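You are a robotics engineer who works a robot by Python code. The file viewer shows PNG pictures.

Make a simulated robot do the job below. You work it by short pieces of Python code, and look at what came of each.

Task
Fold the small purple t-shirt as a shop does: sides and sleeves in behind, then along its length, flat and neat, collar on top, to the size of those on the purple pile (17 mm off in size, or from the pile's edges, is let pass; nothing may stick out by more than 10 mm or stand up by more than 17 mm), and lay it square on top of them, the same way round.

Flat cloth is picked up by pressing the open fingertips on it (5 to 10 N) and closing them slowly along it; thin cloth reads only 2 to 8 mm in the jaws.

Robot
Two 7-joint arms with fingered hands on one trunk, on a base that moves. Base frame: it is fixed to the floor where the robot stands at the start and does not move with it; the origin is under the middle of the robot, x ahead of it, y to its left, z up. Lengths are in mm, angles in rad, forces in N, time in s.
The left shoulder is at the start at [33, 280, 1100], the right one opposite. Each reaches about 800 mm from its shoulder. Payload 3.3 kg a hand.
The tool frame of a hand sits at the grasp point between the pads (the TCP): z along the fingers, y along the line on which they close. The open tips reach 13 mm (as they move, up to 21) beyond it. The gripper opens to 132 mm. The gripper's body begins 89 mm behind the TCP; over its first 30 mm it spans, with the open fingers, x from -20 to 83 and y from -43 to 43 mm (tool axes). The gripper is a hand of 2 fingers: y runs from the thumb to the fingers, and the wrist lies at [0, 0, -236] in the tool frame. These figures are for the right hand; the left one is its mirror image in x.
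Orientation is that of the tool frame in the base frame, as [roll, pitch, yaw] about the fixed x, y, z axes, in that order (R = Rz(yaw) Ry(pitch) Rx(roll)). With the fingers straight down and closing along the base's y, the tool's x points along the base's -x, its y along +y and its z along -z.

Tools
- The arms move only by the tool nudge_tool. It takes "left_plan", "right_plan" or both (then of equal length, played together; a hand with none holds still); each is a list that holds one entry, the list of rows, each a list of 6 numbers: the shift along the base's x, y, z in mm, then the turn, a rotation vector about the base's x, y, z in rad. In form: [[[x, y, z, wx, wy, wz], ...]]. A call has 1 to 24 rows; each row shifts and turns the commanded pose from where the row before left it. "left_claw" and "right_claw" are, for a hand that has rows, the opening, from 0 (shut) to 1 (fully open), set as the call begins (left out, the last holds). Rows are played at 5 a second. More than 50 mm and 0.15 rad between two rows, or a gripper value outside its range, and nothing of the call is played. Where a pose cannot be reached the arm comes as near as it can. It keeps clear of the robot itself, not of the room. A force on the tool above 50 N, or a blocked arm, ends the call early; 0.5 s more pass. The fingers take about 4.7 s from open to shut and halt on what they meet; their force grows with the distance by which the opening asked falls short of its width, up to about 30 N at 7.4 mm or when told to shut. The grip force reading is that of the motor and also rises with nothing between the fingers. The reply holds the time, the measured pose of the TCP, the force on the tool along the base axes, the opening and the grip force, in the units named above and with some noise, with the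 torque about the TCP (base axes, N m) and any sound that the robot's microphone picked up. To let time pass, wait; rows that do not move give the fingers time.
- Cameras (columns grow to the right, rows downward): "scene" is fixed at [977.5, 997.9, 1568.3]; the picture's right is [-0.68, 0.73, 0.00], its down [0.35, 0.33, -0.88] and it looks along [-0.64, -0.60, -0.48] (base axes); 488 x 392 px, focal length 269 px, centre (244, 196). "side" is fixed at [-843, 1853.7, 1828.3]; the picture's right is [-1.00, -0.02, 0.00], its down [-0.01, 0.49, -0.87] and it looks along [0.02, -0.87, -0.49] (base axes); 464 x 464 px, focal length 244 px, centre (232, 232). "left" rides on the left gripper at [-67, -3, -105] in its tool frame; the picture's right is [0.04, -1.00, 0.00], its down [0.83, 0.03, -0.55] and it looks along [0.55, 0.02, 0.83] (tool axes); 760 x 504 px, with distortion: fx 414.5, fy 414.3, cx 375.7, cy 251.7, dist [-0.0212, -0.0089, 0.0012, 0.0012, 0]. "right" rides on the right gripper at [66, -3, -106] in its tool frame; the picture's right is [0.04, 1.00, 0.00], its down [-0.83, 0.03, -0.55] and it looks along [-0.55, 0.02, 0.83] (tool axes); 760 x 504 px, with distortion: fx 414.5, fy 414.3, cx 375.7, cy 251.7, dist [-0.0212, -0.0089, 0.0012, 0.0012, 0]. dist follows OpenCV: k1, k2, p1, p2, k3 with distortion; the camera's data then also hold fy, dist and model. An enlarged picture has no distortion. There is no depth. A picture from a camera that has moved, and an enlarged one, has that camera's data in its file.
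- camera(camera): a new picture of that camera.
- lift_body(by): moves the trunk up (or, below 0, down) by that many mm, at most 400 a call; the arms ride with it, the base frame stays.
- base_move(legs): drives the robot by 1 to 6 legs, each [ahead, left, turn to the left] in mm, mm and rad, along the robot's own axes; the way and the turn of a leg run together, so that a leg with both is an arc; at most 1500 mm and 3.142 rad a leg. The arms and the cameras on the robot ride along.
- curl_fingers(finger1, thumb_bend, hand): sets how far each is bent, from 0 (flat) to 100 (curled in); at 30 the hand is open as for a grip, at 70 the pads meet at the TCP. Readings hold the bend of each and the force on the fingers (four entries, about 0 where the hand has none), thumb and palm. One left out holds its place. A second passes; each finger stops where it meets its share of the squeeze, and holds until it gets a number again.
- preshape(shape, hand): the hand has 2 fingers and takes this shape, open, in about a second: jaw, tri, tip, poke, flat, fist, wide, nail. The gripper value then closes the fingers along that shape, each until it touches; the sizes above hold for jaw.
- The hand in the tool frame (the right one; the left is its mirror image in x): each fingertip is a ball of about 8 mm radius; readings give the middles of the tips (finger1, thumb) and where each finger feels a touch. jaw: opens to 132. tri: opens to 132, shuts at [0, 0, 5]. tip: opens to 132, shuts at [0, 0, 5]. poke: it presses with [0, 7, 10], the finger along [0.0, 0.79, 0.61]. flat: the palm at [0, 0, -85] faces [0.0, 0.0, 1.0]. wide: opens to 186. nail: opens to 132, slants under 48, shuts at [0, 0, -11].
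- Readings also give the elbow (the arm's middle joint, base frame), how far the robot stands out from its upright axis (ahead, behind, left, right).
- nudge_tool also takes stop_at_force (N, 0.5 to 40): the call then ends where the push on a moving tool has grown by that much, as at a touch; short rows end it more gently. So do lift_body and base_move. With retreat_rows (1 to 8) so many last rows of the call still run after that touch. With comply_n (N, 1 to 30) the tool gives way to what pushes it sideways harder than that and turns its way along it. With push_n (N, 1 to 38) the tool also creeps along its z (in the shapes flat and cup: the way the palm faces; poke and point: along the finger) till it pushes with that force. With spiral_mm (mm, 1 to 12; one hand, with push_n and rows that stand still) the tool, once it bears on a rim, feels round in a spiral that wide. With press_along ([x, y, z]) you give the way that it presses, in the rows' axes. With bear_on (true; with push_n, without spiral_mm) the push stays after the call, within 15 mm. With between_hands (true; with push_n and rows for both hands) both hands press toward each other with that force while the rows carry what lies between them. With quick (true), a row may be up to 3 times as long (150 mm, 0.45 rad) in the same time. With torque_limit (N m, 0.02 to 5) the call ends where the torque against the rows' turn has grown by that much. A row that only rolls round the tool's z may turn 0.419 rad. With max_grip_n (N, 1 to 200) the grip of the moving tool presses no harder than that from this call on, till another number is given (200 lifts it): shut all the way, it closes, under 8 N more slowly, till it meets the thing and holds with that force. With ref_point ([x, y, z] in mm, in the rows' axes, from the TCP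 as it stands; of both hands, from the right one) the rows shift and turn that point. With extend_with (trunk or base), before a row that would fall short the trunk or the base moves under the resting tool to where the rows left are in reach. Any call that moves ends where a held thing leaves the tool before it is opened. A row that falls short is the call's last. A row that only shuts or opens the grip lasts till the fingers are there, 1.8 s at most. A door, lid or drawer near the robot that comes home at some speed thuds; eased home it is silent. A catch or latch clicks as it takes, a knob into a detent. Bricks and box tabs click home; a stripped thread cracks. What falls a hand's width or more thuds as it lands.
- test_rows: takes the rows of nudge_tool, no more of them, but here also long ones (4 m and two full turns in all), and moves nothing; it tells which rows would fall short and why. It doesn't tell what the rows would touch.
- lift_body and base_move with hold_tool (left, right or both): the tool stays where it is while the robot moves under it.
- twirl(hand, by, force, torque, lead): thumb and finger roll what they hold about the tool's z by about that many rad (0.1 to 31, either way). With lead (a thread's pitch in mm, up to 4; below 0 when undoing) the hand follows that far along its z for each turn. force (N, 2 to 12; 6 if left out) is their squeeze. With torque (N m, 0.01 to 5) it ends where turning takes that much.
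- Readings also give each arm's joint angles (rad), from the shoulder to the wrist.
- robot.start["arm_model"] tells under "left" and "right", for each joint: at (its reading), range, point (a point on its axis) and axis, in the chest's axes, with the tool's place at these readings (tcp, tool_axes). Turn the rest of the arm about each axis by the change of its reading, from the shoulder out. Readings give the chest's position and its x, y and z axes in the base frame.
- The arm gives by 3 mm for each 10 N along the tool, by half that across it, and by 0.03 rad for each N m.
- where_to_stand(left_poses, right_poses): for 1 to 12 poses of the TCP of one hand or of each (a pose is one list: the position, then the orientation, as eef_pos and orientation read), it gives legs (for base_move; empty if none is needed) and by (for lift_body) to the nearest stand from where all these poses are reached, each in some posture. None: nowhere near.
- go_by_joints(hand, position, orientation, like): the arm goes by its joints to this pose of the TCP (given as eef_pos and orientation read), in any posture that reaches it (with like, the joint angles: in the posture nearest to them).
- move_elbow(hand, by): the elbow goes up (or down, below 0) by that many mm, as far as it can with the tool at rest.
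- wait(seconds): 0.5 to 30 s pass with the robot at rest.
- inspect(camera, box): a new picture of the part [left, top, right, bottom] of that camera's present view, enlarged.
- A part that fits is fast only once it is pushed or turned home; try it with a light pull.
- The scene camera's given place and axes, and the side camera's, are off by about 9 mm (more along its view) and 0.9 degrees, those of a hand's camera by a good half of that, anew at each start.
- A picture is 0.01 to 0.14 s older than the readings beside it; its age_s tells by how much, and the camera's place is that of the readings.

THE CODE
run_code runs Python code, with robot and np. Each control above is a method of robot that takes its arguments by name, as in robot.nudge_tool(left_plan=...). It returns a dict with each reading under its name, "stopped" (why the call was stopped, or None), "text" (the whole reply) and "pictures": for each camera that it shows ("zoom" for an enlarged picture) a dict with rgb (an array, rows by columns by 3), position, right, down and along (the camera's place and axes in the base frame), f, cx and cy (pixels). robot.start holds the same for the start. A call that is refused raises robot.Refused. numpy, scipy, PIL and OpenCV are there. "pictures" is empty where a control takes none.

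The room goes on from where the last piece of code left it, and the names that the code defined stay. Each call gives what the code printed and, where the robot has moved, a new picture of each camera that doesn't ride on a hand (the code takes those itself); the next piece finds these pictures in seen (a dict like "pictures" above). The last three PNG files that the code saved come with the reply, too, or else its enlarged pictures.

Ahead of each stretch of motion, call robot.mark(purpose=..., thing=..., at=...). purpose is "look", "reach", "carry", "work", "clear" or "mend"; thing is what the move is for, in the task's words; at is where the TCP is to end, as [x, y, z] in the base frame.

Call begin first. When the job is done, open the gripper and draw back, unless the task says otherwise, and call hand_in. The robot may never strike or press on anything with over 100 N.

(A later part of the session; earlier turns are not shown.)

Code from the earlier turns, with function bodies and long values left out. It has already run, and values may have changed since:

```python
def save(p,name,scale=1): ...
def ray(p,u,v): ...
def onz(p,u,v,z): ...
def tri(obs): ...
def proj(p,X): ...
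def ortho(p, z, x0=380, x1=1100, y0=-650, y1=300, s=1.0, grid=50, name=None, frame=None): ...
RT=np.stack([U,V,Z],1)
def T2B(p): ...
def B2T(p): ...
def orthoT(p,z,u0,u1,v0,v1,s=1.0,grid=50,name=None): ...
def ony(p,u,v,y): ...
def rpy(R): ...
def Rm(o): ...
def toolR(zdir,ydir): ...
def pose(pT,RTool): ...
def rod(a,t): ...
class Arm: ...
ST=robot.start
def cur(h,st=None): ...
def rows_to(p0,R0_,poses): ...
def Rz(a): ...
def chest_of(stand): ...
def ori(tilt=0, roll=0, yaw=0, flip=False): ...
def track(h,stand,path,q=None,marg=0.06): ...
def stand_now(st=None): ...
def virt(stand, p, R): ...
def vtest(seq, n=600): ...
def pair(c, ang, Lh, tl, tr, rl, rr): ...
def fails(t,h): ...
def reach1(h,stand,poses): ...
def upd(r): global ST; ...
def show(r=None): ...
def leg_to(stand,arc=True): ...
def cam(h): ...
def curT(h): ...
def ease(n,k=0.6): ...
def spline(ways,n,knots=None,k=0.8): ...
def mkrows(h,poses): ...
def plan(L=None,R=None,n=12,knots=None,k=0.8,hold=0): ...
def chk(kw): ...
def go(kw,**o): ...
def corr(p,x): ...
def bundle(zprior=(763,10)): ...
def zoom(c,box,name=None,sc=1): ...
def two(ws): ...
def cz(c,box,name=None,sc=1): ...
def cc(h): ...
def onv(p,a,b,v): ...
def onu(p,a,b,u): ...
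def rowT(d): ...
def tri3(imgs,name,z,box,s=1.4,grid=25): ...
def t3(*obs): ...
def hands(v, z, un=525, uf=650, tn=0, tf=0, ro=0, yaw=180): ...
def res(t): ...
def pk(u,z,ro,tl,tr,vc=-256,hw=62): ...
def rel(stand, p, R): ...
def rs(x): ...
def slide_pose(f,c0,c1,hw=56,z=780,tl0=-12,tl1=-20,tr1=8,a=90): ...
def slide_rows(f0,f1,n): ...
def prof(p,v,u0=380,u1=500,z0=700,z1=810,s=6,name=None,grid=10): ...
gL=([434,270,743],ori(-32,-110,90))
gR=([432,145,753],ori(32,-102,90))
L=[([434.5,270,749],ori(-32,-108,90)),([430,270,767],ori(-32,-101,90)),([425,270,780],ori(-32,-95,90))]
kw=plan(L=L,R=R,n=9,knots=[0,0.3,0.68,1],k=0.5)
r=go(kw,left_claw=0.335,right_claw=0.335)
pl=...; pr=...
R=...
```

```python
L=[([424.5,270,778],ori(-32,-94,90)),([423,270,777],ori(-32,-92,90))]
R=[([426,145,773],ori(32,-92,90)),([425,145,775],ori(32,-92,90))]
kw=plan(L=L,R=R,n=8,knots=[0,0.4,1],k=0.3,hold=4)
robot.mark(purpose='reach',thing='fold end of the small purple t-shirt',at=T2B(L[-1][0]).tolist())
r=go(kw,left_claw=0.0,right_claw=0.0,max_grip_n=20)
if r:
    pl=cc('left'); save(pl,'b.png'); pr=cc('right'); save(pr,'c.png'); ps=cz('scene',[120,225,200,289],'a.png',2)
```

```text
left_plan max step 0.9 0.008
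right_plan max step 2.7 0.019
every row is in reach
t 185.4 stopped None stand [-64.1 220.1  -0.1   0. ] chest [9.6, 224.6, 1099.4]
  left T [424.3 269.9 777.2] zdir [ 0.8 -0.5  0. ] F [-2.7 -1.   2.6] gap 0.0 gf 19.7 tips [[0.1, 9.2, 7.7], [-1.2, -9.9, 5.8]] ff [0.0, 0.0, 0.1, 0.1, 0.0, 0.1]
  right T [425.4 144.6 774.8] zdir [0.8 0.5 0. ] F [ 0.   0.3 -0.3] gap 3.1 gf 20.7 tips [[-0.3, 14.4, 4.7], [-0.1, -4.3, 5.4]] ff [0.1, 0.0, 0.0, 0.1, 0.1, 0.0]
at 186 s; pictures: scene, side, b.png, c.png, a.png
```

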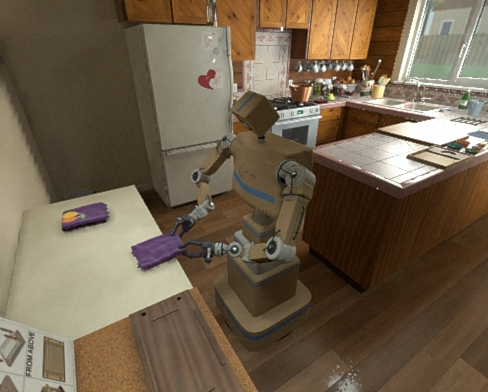

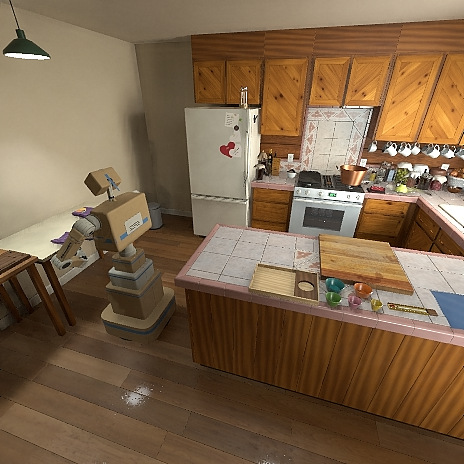

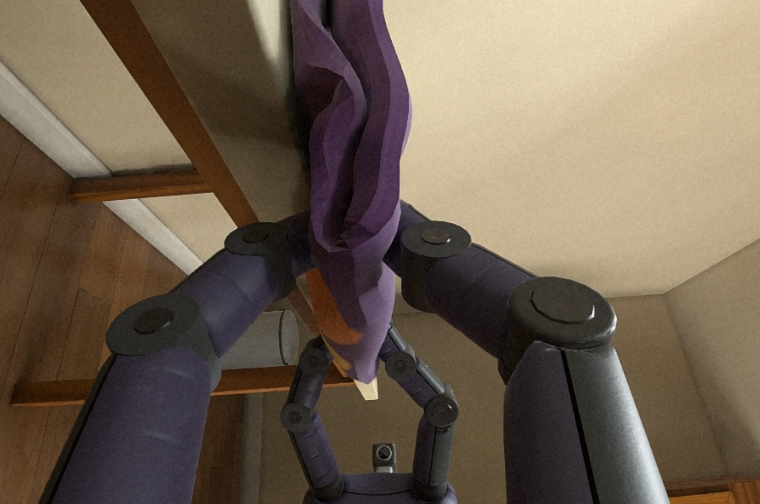

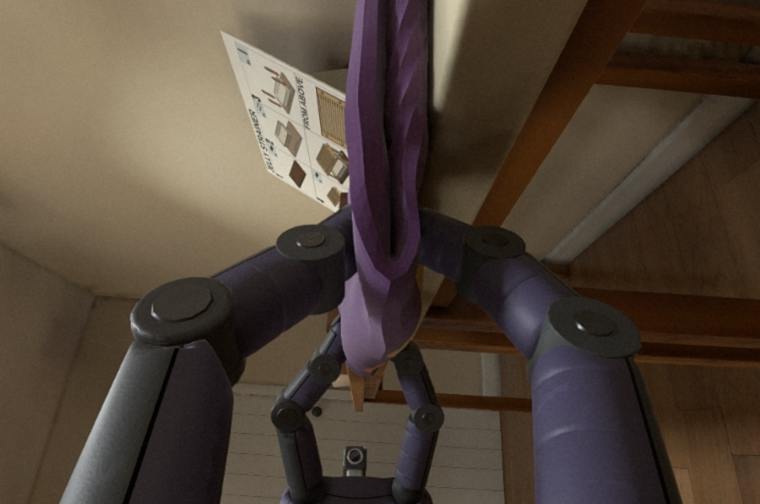

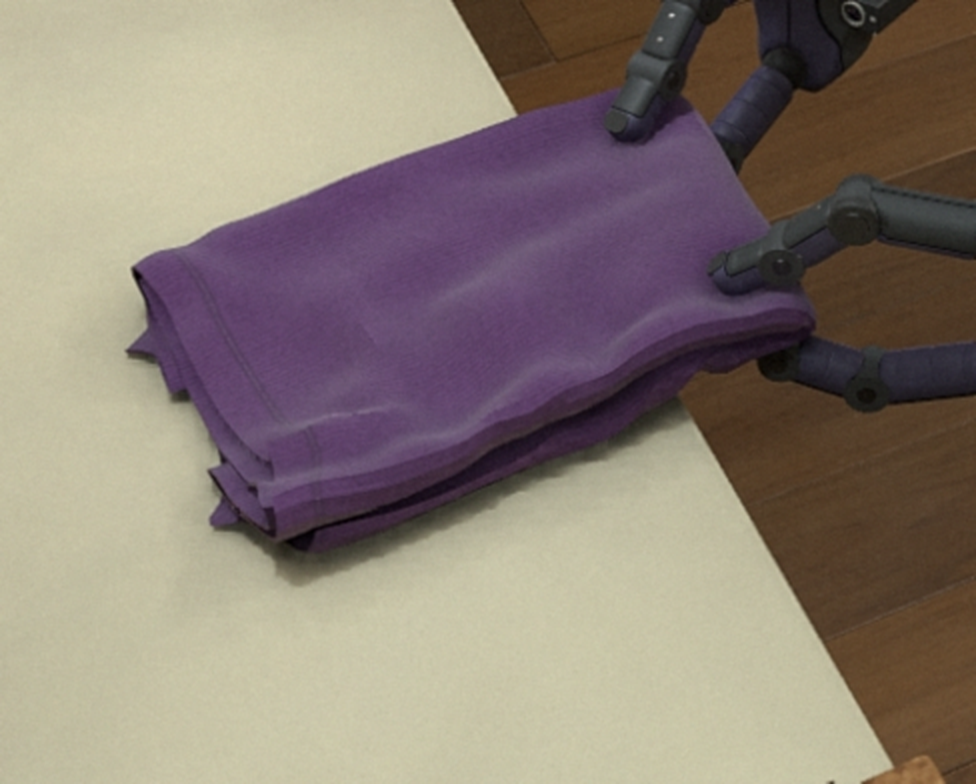

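```python
S0=stand_now(); vc=207.3; hw=62.6
lift=[pk(433,815,-62,32,32,vc,hw),pk(443,870,-35,32,32,vc,hw),pk(451,950,-12,32,32,vc,hw),pk(452,1035,0,32,32,vc,hw)]
base=[(S0,)+w for w in lift]
print('lift',res(vtest(base)))
for ur in (300,320,332):
  S1=(ur,-212,0,0)
  for ro in (0,10,20,30):
    seq=base+[((S0[0]+ur-132,S0[1],0,0),)+pk(452,1035,0,32,32,vc,hw),(S1,)+pk(648,1030,0,32,32,-252,hw),(S1,)+pk(648,990,0,32,32,-252,hw),(S1,)+pk(740,900,ro,32,32,-252,hw),(S1,)+pk(836,830,ro,32,32,-254,hw),(S1,)+pk(866,835,ro*0.5,32,32,-254,hw),(S1,)+pk(866,880,0,32,32,-254,hw)]
    print(ur,ro,res(vtest(seq)))
```

```text
lift ok
300 0 ok
300 10 L[10]
300 20 L[9, 10, 11]R[9, 10]
300 30 L[9, 10, 11]R[9, 10]
320 0 ok
320 10 ok
320 20 L[9, 10]
320 30 L[9, 10]R[9, 10]
332 0 ok
332 10 ok
332 20 ok
332 30 L[9, 10]R[9, 10]
at 186 s; pictures: scene, side
```

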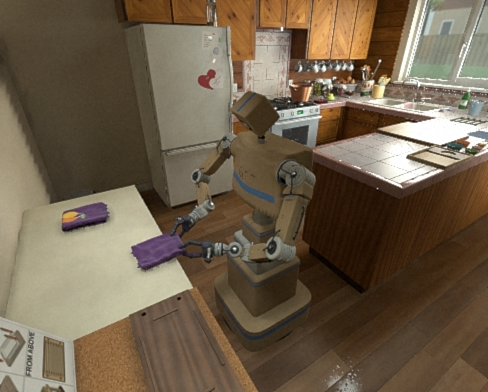

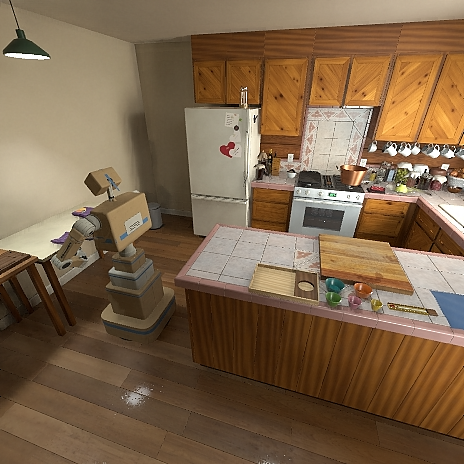

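```python
lift=[pk(434,815,-62,32,32,vc,hw),pk(449,870,-35,32,32,vc,hw),pk(466,950,-12,32,32,vc,hw),pk(474,1032,0,32,32,vc,hw)]
kw=plan(**two(lift),n=24,knots=[0,0.24,0.48,0.75,1],k=0.5)
robot.mark(purpose='carry',thing='small purple t-shirt',at=T2B(lift[-1][0][0]).tolist())
r=go(kw)
if r:
    pl=cc('left'); save(pl,'b.png'); pr=cc('right'); save(pr,'c.png'); ps=cz('scene',[115,170,215,270],'a.png',2)
```

```text
left_plan max step 16.2 0.103
right_plan max step 16.2 0.103
every row is in reach
t 191.4 stopped None stand [-64.1 220.1  -0.1   0. ] chest [11.5, 224.1, 1099.1]
  left T [ 473.7  270.2 1032.1] zdir [-0.  -0.5 -0.8] F [-1.1 -0.6  1.6] gap 0.0 gf 19.7 tips [[-0.4, 10.4, 7.0], [0.2, -8.2, 5.7]] ff [0.1, 0.0, 0.0, 0.1, 0.0, 0.0]
  right T [ 473.6  144.5 1032.3] zdir [-0.   0.5 -0.8] F [-0.2  0.4 -0.7] gap 3.7 gf 19.9 tips [[0.0, 16.3, 6.3], [-0.4, -2.8, 3.6]] ff [0.0, 0.0, 0.0, 0.0, 0.1, 0.0]
at 192 s; pictures: scene, side, b.png, c.png, a.png
```

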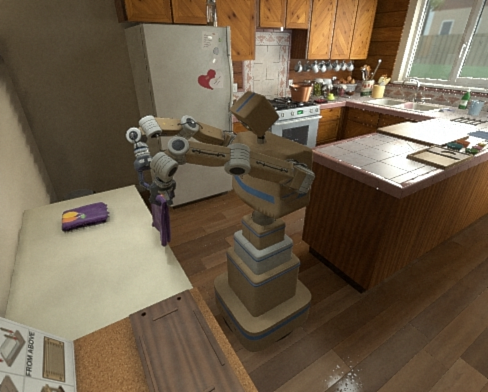

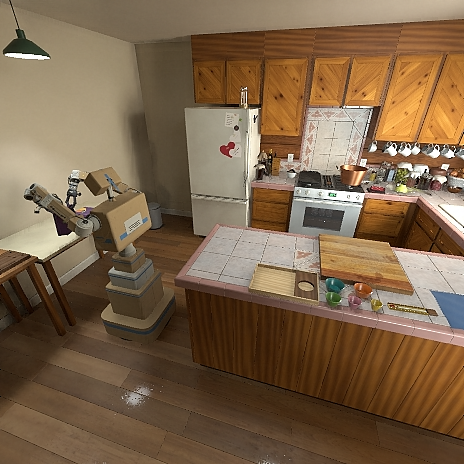

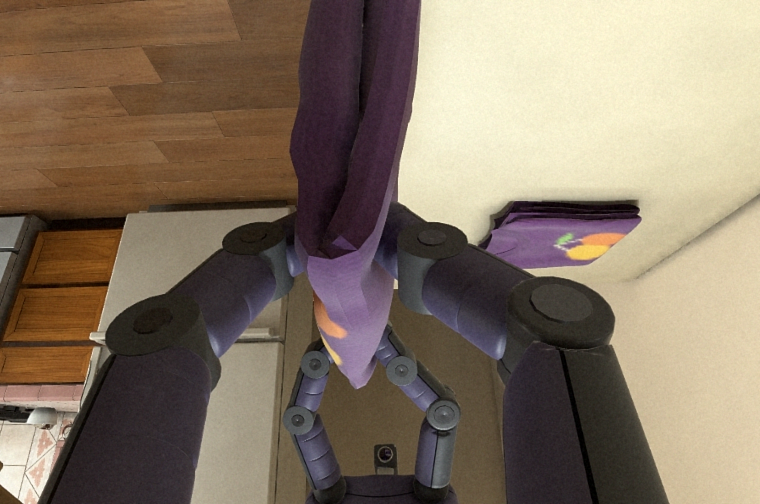

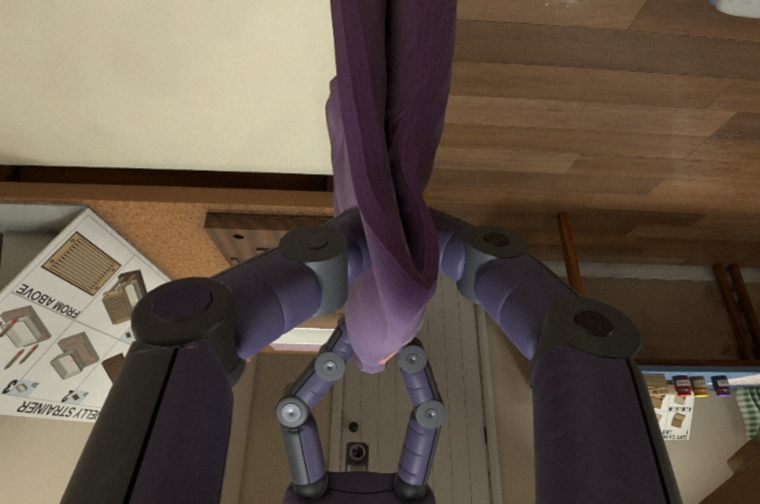

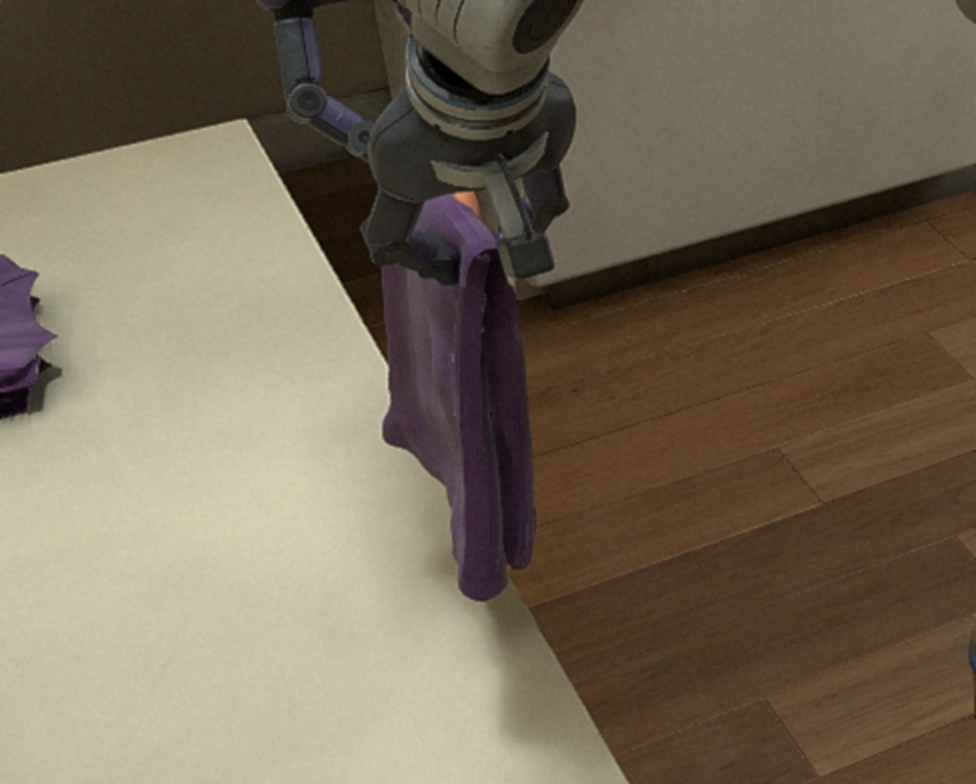

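```python
psd=cz('side',[45,195,105,255],'a.png',2)
for v in (290,297):
    print(v,onv(ps,480/2,600/2,v).round(0),onv(ps,520/2,568/2,v).round(0),onv(ps,485/2,252/2,v).round(0))
print(onv(ps,385/2,437/2,120).round(0),onu(ps,385/2,437/2,485).round(0))
ps=cz('scene',[145,205,185,255],'b.png',2)
```

```text
290 [502. 290. 845.] [479. 290. 857.] [ 471.  290. 1049.]
297 [504. 297. 850.] [481. 297. 862.] [ 472.  297. 1053.]
[506. 120. 850.] [485.  -8. 766.]
at 192 s; pictures: a.png, b.png
```

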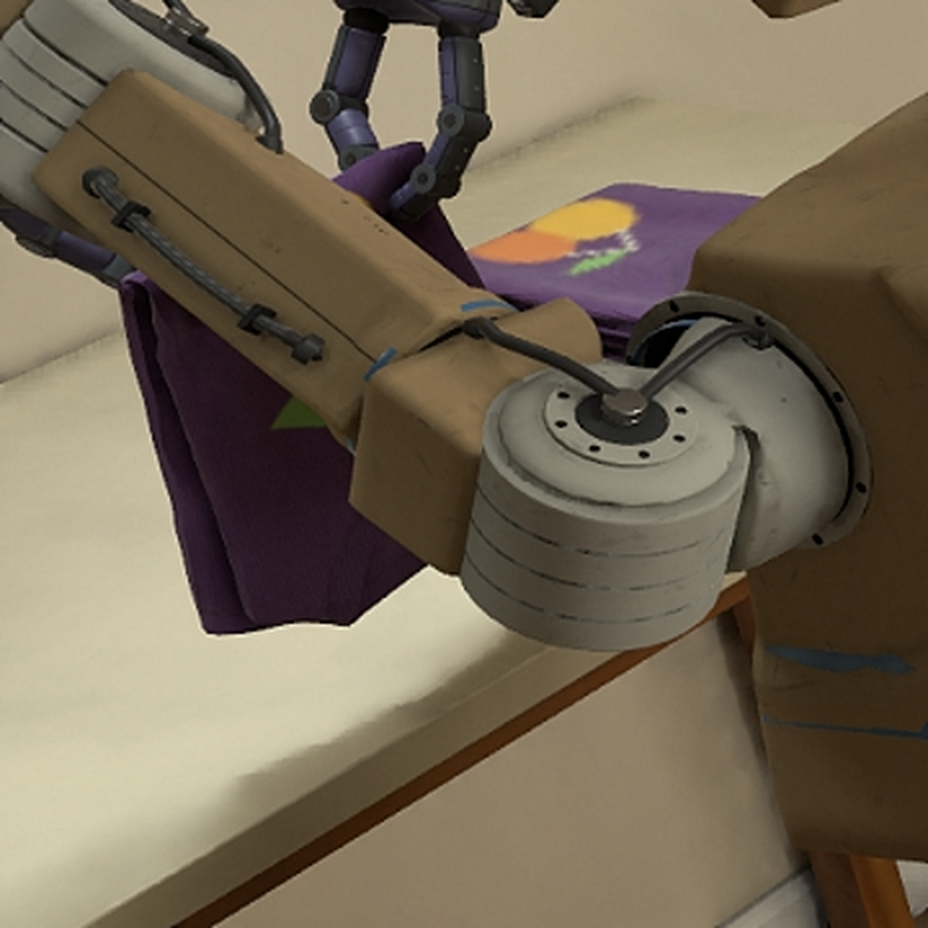

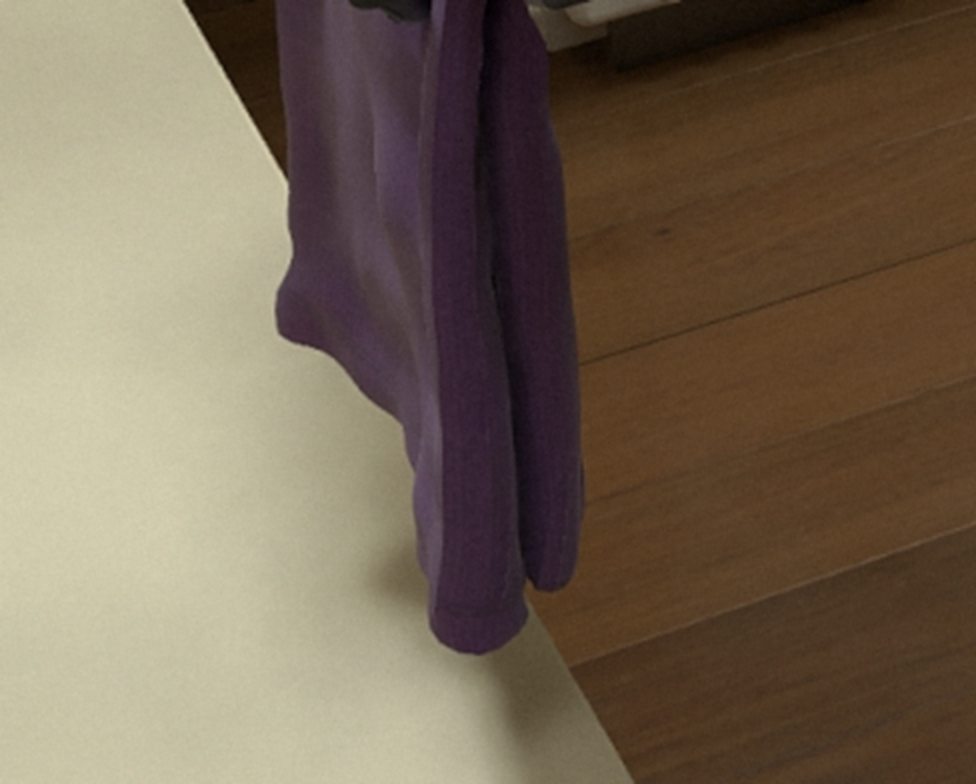

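```python
print('hem',t3((ps,478/2,652/2),(psd,217/2,633/2)))
print('shoulder',t3((ps,550/2,590/2),(psd,257/2,620/2)))
for u in (460,468,476): print('tip',onu(psd,350/2,626/2,u).round(0))
print('tip',onv(psd,350/2,626/2,258).round(0))
ps0=cz('scene',[115,170,215,270])
print('top',t3((ps0,485/2,252/2),(psd,130/2,278/2)))
```

```text
hem (array([501.2, 291.9, 844. ]), [1.3, 1.3])
shoulder (array([478.7, 285.8, 851.6]), [0.9, 0.9])
tip [460. 253. 832.]
tip [468. 247. 828.]
tip [476. 241. 823.]
tip [454. 258. 836.]
top (array([ 470.9,  291.3, 1049.3]), [0.3, 0.3])
at 192 s; pictures: 773_zoom.png
```

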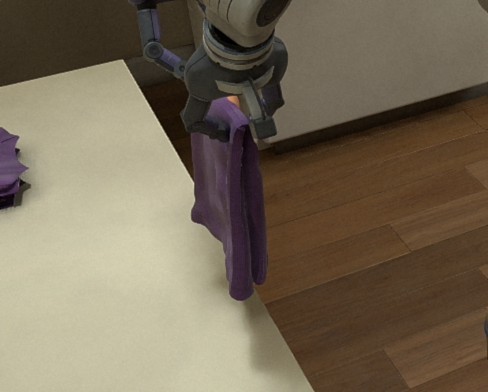

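```python
S0=stand_now(); print(S0)
for ur in (305,315,325,332):
  S1=(ur,-212,0,0)
  for ro in (0,12):
    seq=[((474-(600-ur),S0[1],0,0),)+pk(474,1032,0,32,32,vc,hw),(S1,)+pk(600,1010,0,32,32,-248,hw),(S1,)+pk(630,977,0,32,32,-249,hw),(S1,)+pk(695,955,0,32,32,-250,hw),(S1,)+pk(780,885,ro,32,32,-252,hw),(S1,)+pk(838,830,ro,32,32,-254,hw),(S1,)+pk(870,835,ro*0.5,32,32,-254,hw),(S1,)+pk(866,880,0,32,32,-254,hw)]
    print(ur,ro,res(vtest(seq)))
print(ST['stands out'])
```

```text
(np.float64(-64.05436168631418), np.float64(220.1219860644521), np.float64(-0.12608579145373508), 0)
305 0 ok
305 12 L[7]
315 0 ok
315 12 ok
325 0 ok
325 12 ok
332 0 ok
332 12 ok
[590.0, 290.0, 340.0, 340.0]
at 192 s; pictures: scene, side
```

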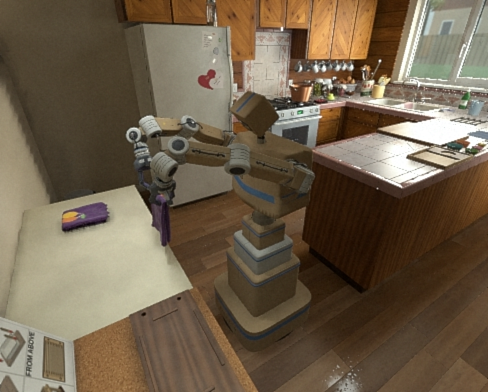

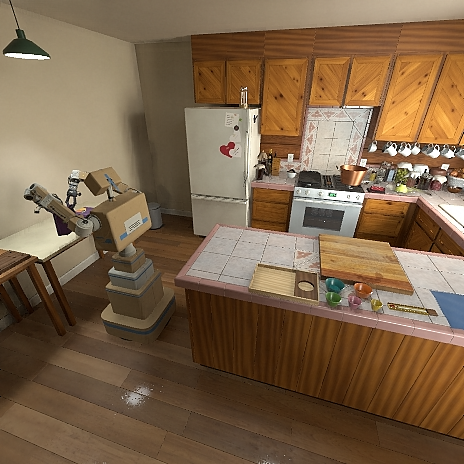

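```python
robot.mark(purpose='carry',thing='small purple t-shirt',at=T2B([598,-158,1032]).tolist())
r=upd(robot.base_move(legs=[leg_to((60,-208,0))])); show(r)
if not r['stopped']:
    r=upd(robot.base_move(legs=[leg_to((322,-208,0))],hold_tool='both')); show(r)
pl=cc('left'); save(pl,'b.png'); pr=cc('right'); save(pr,'c.png'); ps=cz('scene',[56,160,136,240],'a.png',2)
```

```text
t 195.5 stopped None stand [  59.6 -206.4    0.2    0. ] chest [22.6, -220.5, 1099.1]
  left T [ 599.2 -155.7 1031.3] zdir [-0.  -0.5 -0.8] F [-1.4 -0.9  1.5] gap 0.0 gf 20.0 tips [[-0.4, 10.4, 7.0], [0.2, -8.2, 5.7]] ff [0.0, 0.0, 0.0, 0.0, 0.0, 0.1]
  right T [ 599.  -280.9 1032.3] zdir [-0.   0.5 -0.8] F [ 0.   0.6 -0.7] gap 3.7 gf 20.0 tips [[0.0, 16.3, 6.3], [-0.4, -2.8, 3.6]] ff [0.0, 0.1, 0.0, 0.0, 0.0, 0.1]
t 201.4 stopped None stand [ 323.  -206.8    0.     0. ] chest [273.3, -288.6, 1099.1]
  left T [ 596.2 -154.7 1030.9] zdir [-0.  -0.5 -0.8] F [-1.3 -1.1  1.2] gap 0.0 gf 20.0 tips [[-0.4, 10.4, 7.0], [0.2, -8.2, 5.7]] ff [0.0, 0.0, 0.0, 0.0, 0.0, 0.0]
  right T [ 596.4 -280.8 1032.5] zdir [-0.   0.5 -0.8] F [ 0.   0.3 -0.8] gap 3.7 gf 19.9 tips [[0.0, 16.3, 6.3], [-0.4, -2.8, 3.6]] ff [0.1, 0.1, 0.1, 0.0, 0.1, 0.1]
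at 202 s; pictures: scene, side, b.png, c.png, a.png
```

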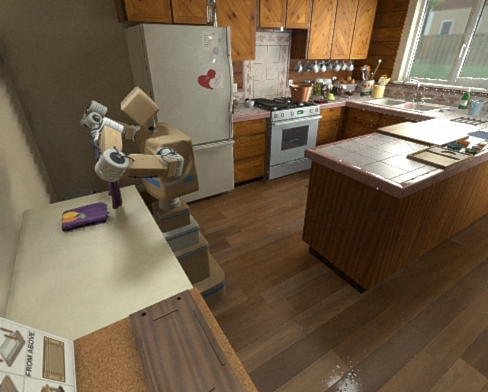

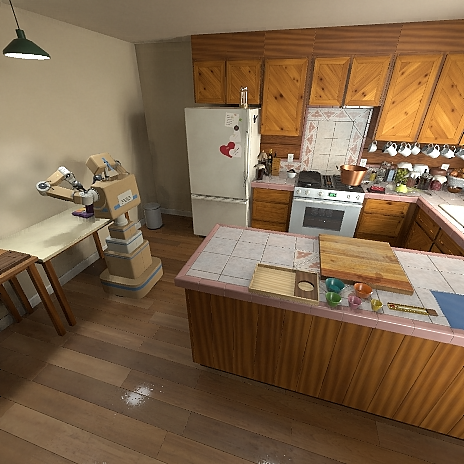

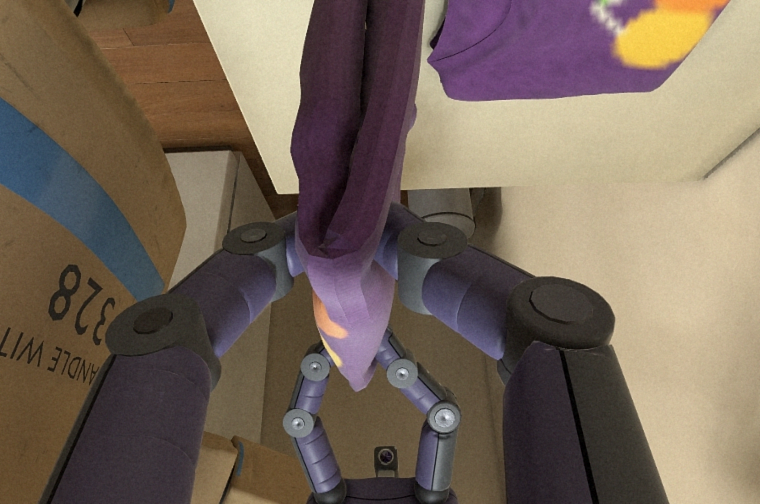

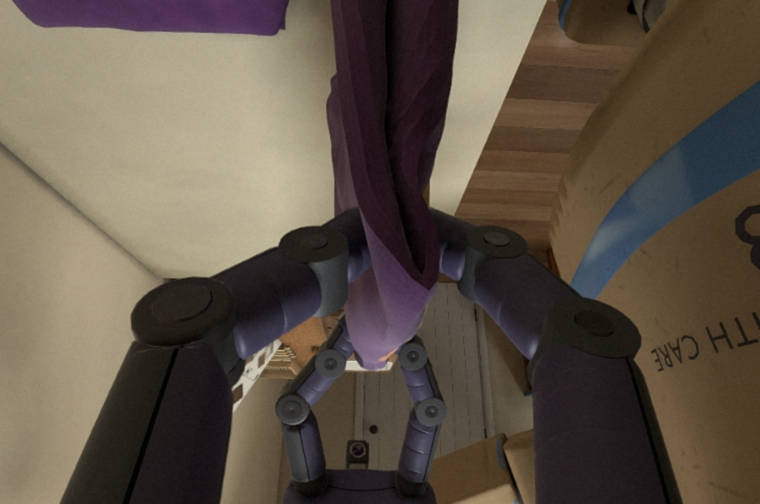

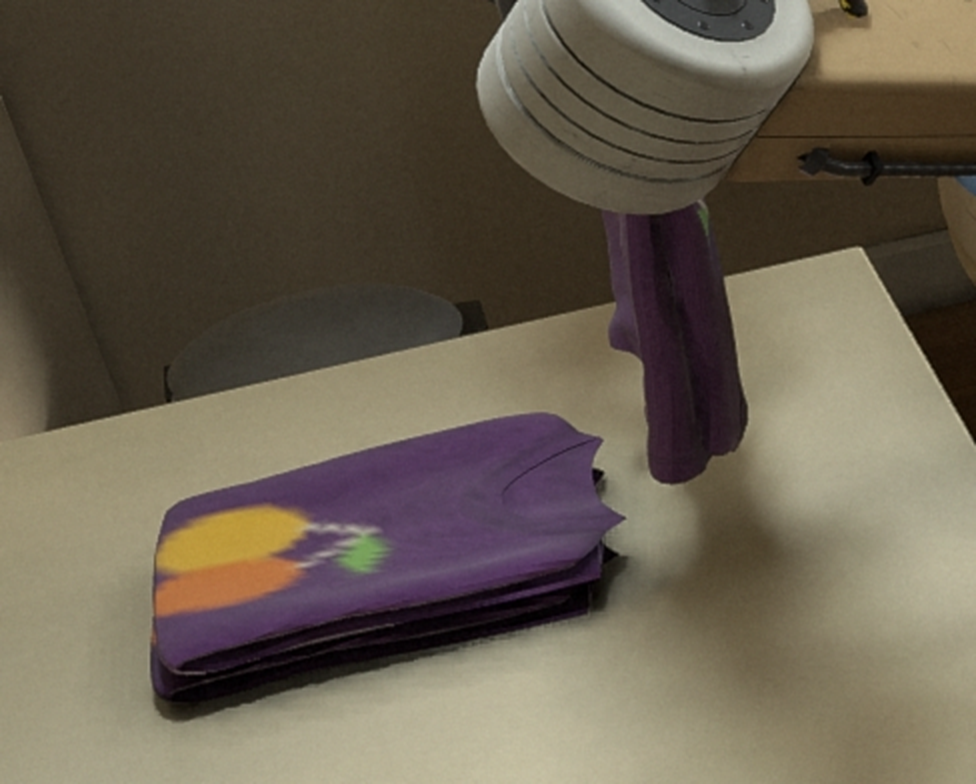

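```python
psd=cz('side',[62,180,112,230],'a.png',2)
print('L cam: right edge',[B2T(onz(pl,x,y,792)).round(0).tolist() for x,y in [(455,98),(520,100),(590,96),(650,91)]])
print('L cam: tip',B2T(onz(pl,428,60,796)).round(0), 'far', [B2T(onz(pl,x,y,792)).round(0).tolist() for x,y in [(690,50),(725,12)]])
print('R cam: left edge',[B2T(onz(pr,x,y,792)).round(0).tolist() for x,y in [(30,25),(120,30),(200,32),(272,35)]])
print('tipR',t3((pl,428,60),(ps,602/2,440/2)))
zl=cz('left',[400,0,760,240],'b.png'); zr=cz('right',[0,0,360,240],'c.png')
```

```text
L cam: right edge [[676.0, -343.0, 792.0], [739.0, -348.0, 792.0], [804.0, -345.0, 792.0], [859.0, -340.0, 792.0]]
L cam: tip [ 646. -295.  796.] far [[868.0, -294.0, 792.0], [873.0, -258.0, 792.0]]
R cam: left edge [[876.0, -164.0, 792.0], [803.0, -160.0, 792.0], [738.0, -160.0, 792.0], [680.0, -159.0, 792.0]]
tipR (array([ 647.6, -293.6,  798.5]), [1.9, 1.9])
at 202 s; pictures: a.png, b.png, c.png
```

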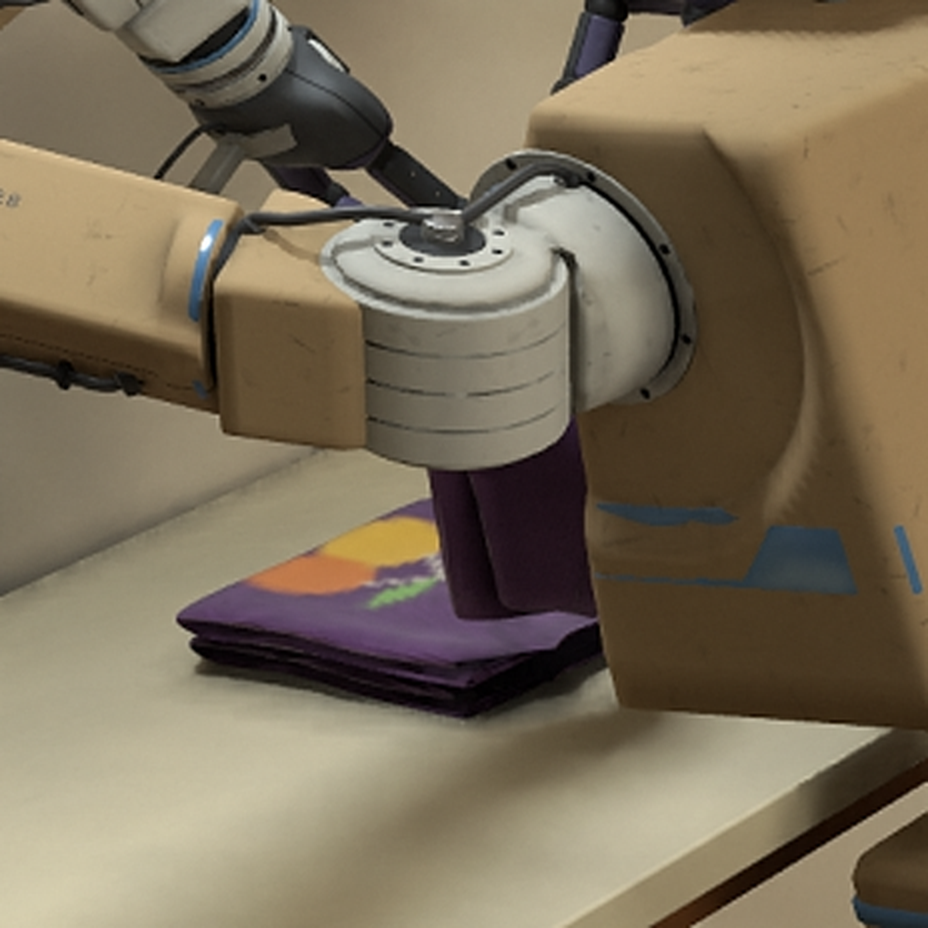

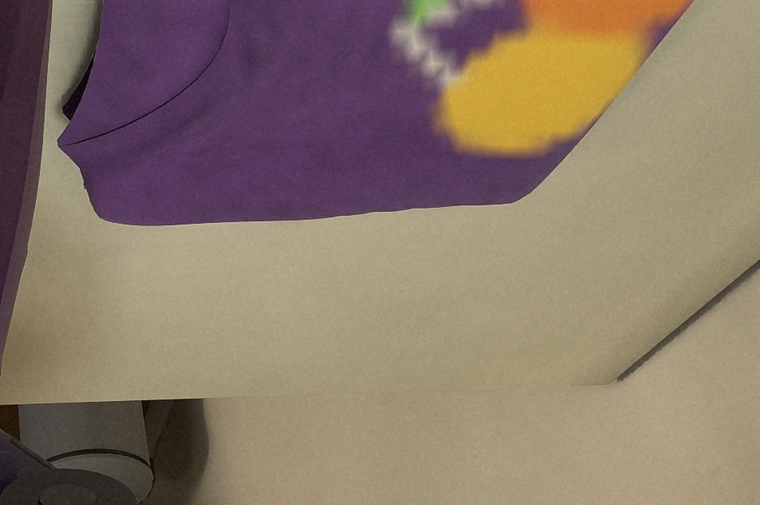

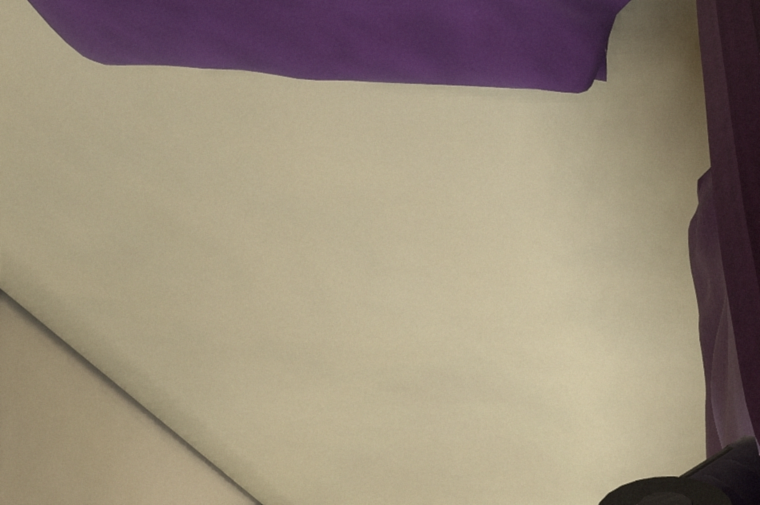

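```python
print('hemL',t3((ps,675/2,482/2),(psd,470/2,618/2)))
print('shL',t3((ps,722/2,455/2),(psd,508/2,610/2)))
print('pile hem corner',t3((ps,600/2,578/2),(psd,461/2,678/2)))
print('pile sh corner',t3((ps,590/2,556/2),(psd,452/2,661/2)))
print('pile far corner',t3((ps,172/2,667/2),(psd,180/2,620/2)))
print('hemR',t3((ps,611/2,343/2),(pl,415,118)), onz(ps,611/2,345/2,850)@RT)
# top corners from the hand cameras
print('topR',t3((pl,360,390),(pr,430,285)))
print('topL',t3((pl,312,258),(pr,375,372)))
print('orange',t3((pl,346,333),(pr,392,360)))
```

```text
hemL (array([ 625.2, -137.9,  842.3]), [1.8, 1.8])
shL (array([ 600.1, -139.3,  849.9]), [2.1, 2.1])
pile hem corner (array([ 671.3, -161.3,  788.1]), [1.1, 1.1])
pile sh corner (array([ 672.9, -161.4,  800.1]), [1.1, 1.1])
pile far corner (array([ 866. , -173.2,  793.6]), [0.7, 0.7])
hemR (array([ 631.8, -298.3,  855.3]), [0.2, 0.2]) [ 631.5 -306.8  850. ]
topR (array([ 586.5, -308.7, 1056.8]), [1.3, 1.3])
topL (array([ 589.8, -124.4, 1048.9]), [0.8, 0.8])
orange (array([ 587.4, -188.1, 1051. ]), [3.1, 3.1])
at 202 s; pictures: none, as the robot has not moved
```

```python
def lay(u,z,ro=0,v=-253,du=0,dz=2,tl=32):
    return ([u+du,v+hw,z+dz],ori(-tl,ro,90)),([u-du,v-hw,z-dz],ori(tl,ro,90))
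w=[lay(604,1005,v=-248),lay(616,988),lay(632,979),lay(661,970,ro=3,du=0.5),lay(695,956,ro=6,du=1,dz=1.7)]
kw=plan(**two(w),n=24,knots=[0,0.28,0.45,0.58,0.78,1],k=0.5,hold=0)
robot.mark(purpose='carry',thing='small purple t-shirt onto the purple pile',at=T2B(w[-1][0][0]).tolist())
r=go(kw)
if r:
    pl=cc('left'); save(pl,'b.png'); pr=cc('right'); psd=cz('side',[62,185,107,230],'c.png',2); ps=cz('scene',[56,176,131,236],'a.png',2)
```

```text
left_plan max step 7.9 0.017
right_plan max step 7.9 0.017
every row is in reach
t 207.7 stopped None stand [ 322.9 -206.8    0.     0. ] chest [274.1, -289.1, 1099.6]
  left T [ 698.3 -190.4  958.4] zdir [-0.1 -0.5 -0.8] F [-1.4 -1.1  1.4] gap 0.0 gf 19.3 tips [[-0.3, 10.7, 8.2], [0.2, -8.2, 5.7]] ff [0.0, 0.0, 0.1, 0.0, 0.1, 0.1]
  right T [ 696.8 -314.8  955. ] zdir [-0.1  0.5 -0.8] F [-0.2  0.9 -0.6] gap 3.7 gf 20.7 tips [[0.0, 16.3, 6.3], [-0.4, -2.8, 3.6]] ff [0.0, 0.0, 0.0, 0.1, 0.0, 0.0]
at 208 s; pictures: scene, side, b.png, c.png, a.png
```

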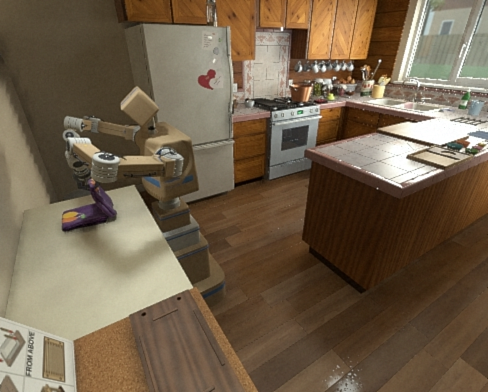

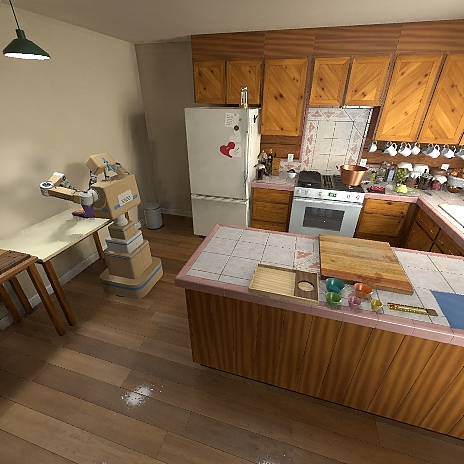

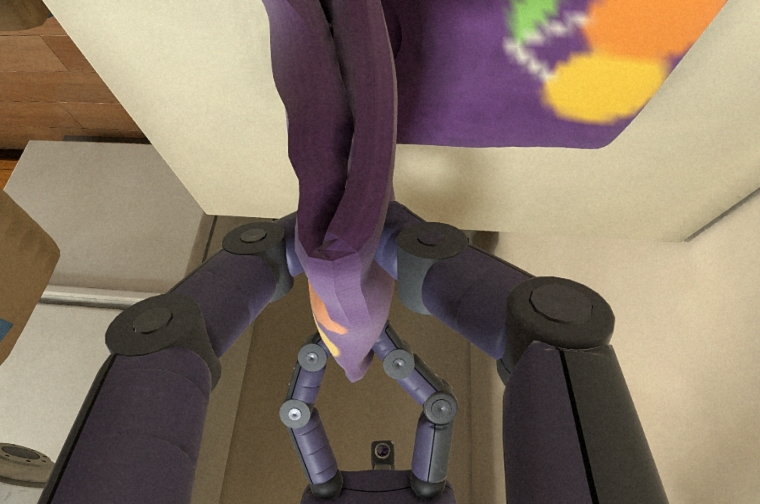

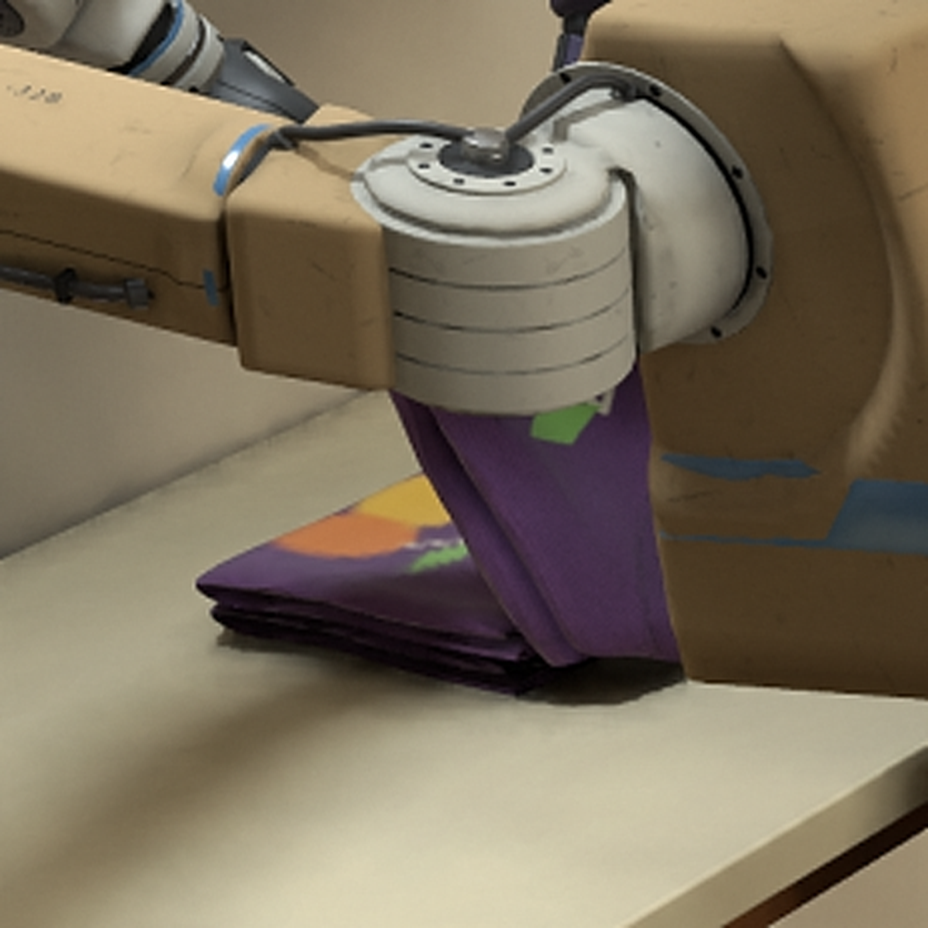

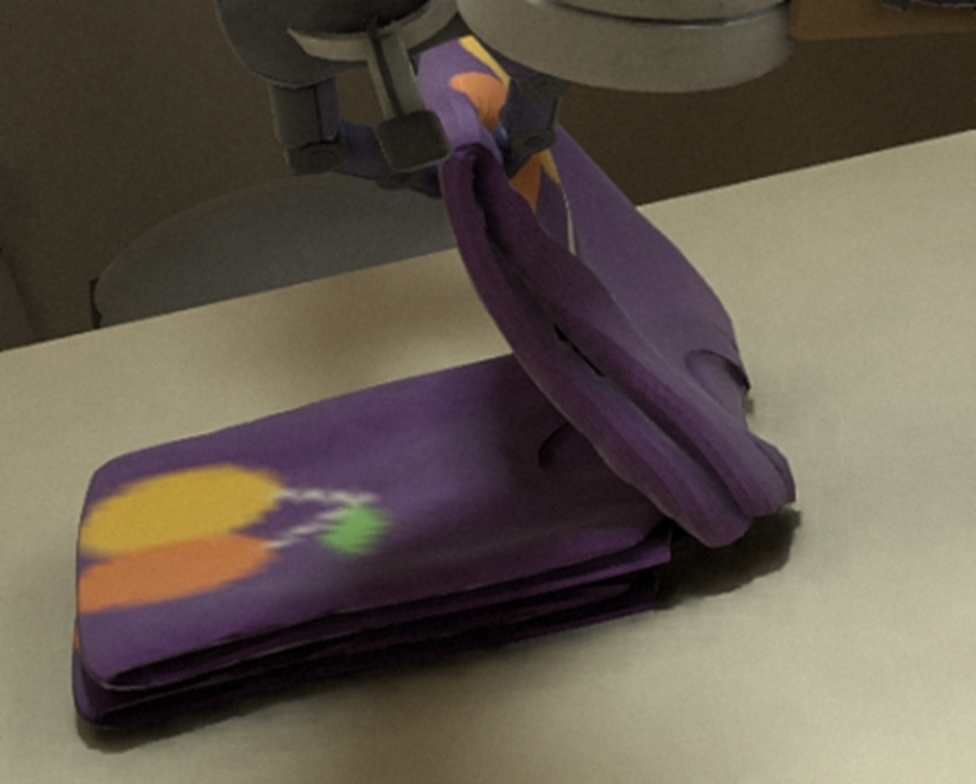

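```python
print('hemL',t3((ps,718/2,545/2),(psd,562/2,665/2)))
print('shL',t3((ps,760/2,515/2),(psd,592/2,655/2)))
print('tipL',t3((ps,793/2,498/2),(psd,678/2,662/2)))
print('pile hem corner',t3((ps,667/2,560/2),(psd,515/2,660/2)))
zs=cz('scene',[95,200,125,226],'a.png',2); save(pr,'b.png')
```

```text
hemL (array([ 652.6, -170.3,  781.3]), [1.4, 1.4])
shL (array([ 634.7, -172.4,  788.3]), [1.7, 1.7])
tipL (array([ 619.7, -205.8,  772.5]), [2.6, 2.6])
pile hem corner (array([ 671.9, -162.9,  784.8]), [1.5, 1.5])
at 208 s; pictures: a.png, b.png
```

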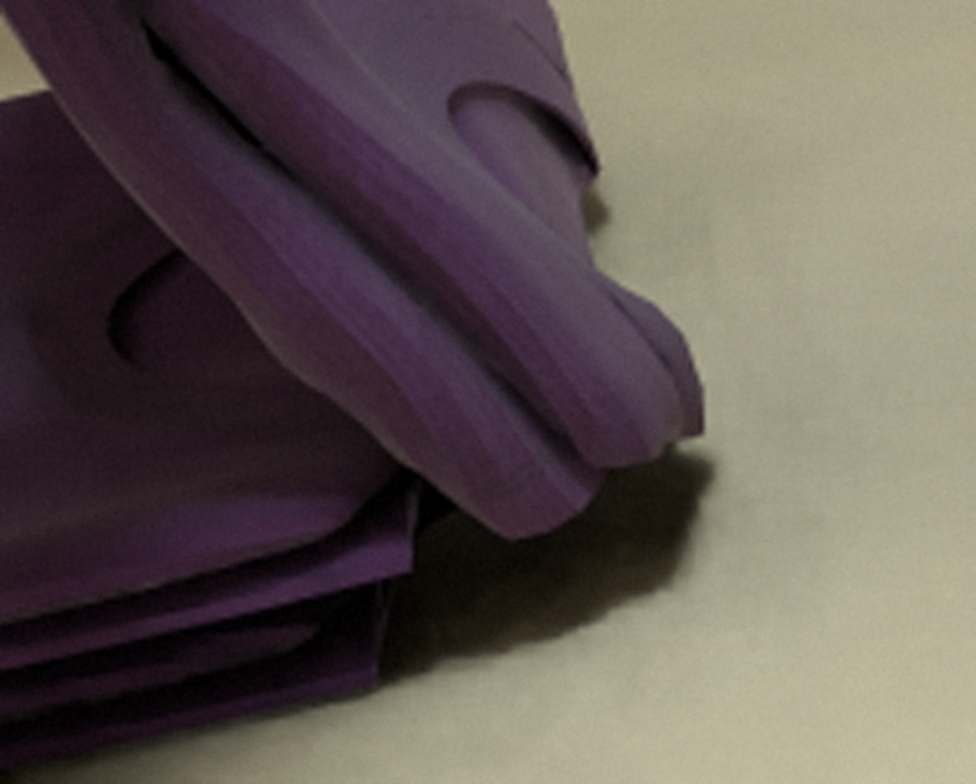

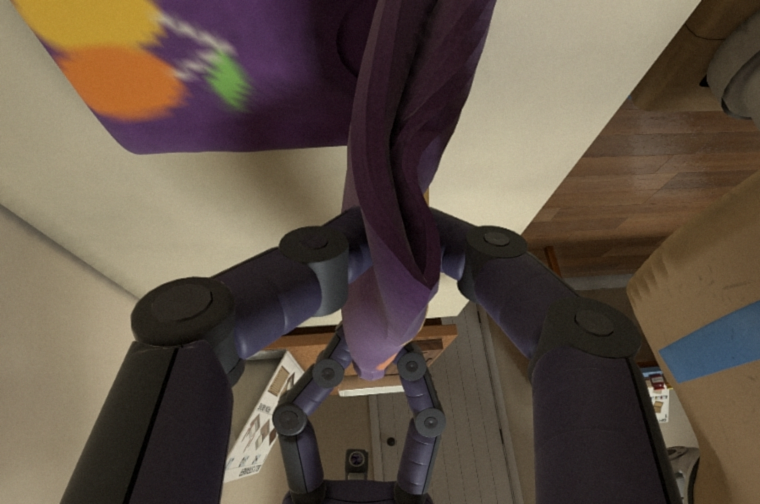

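```python
w=[lay(742,936,ro=8,v=-251,du=1.5,dz=1.3),lay(787,893,ro=10,v=-251,du=2,dz=0.7),lay(818,856,ro=12,v=-251.5,du=2.5,dz=0.3)]
kw=plan(**two(w),n=20,knots=[0,0.33,0.7,1],k=0.5,hold=0)
robot.mark(purpose='carry',thing='small purple t-shirt onto the purple pile',at=T2B(w[-1][0][0]).tolist())
r=go(kw)
if r:
    pl=cc('left'); save(pl,'b.png'); pr=cc('right'); psd=cz('side',[62,185,107,230],'c.png',2); ps=cz('scene',[56,186,118,236],'a.png',2)
```

```text
left_plan max step 11.3 0.006
right_plan max step 11.1 0.006
every row is in reach
t 212.7 stopped None stand [ 322.9 -206.8    0.     0. ] chest [275.0, -289.5, 1099.1]
  left T [ 822.4 -189.7  856.6] zdir [-0.2 -0.5 -0.8] F [-1.3 -1.4  1.5] gap 0.0 gf 20.3 tips [[-0.3, 10.7, 8.2], [0.2, -8.2, 5.7]] ff [0.1, 0.1, 0.0, 0.0, 0.0, 0.1]
  right T [ 816.1 -314.8  855.9] zdir [-0.2  0.5 -0.8] F [-0.1  0.4 -0.3] gap 3.7 gf 20.0 tips [[0.0, 16.3, 6.3], [-0.4, -2.8, 3.6]] ff [0.0, 0.1, 0.1, 0.1, 0.0, 0.0]
at 213 s; pictures: scene, side, b.png, c.png, a.png
```

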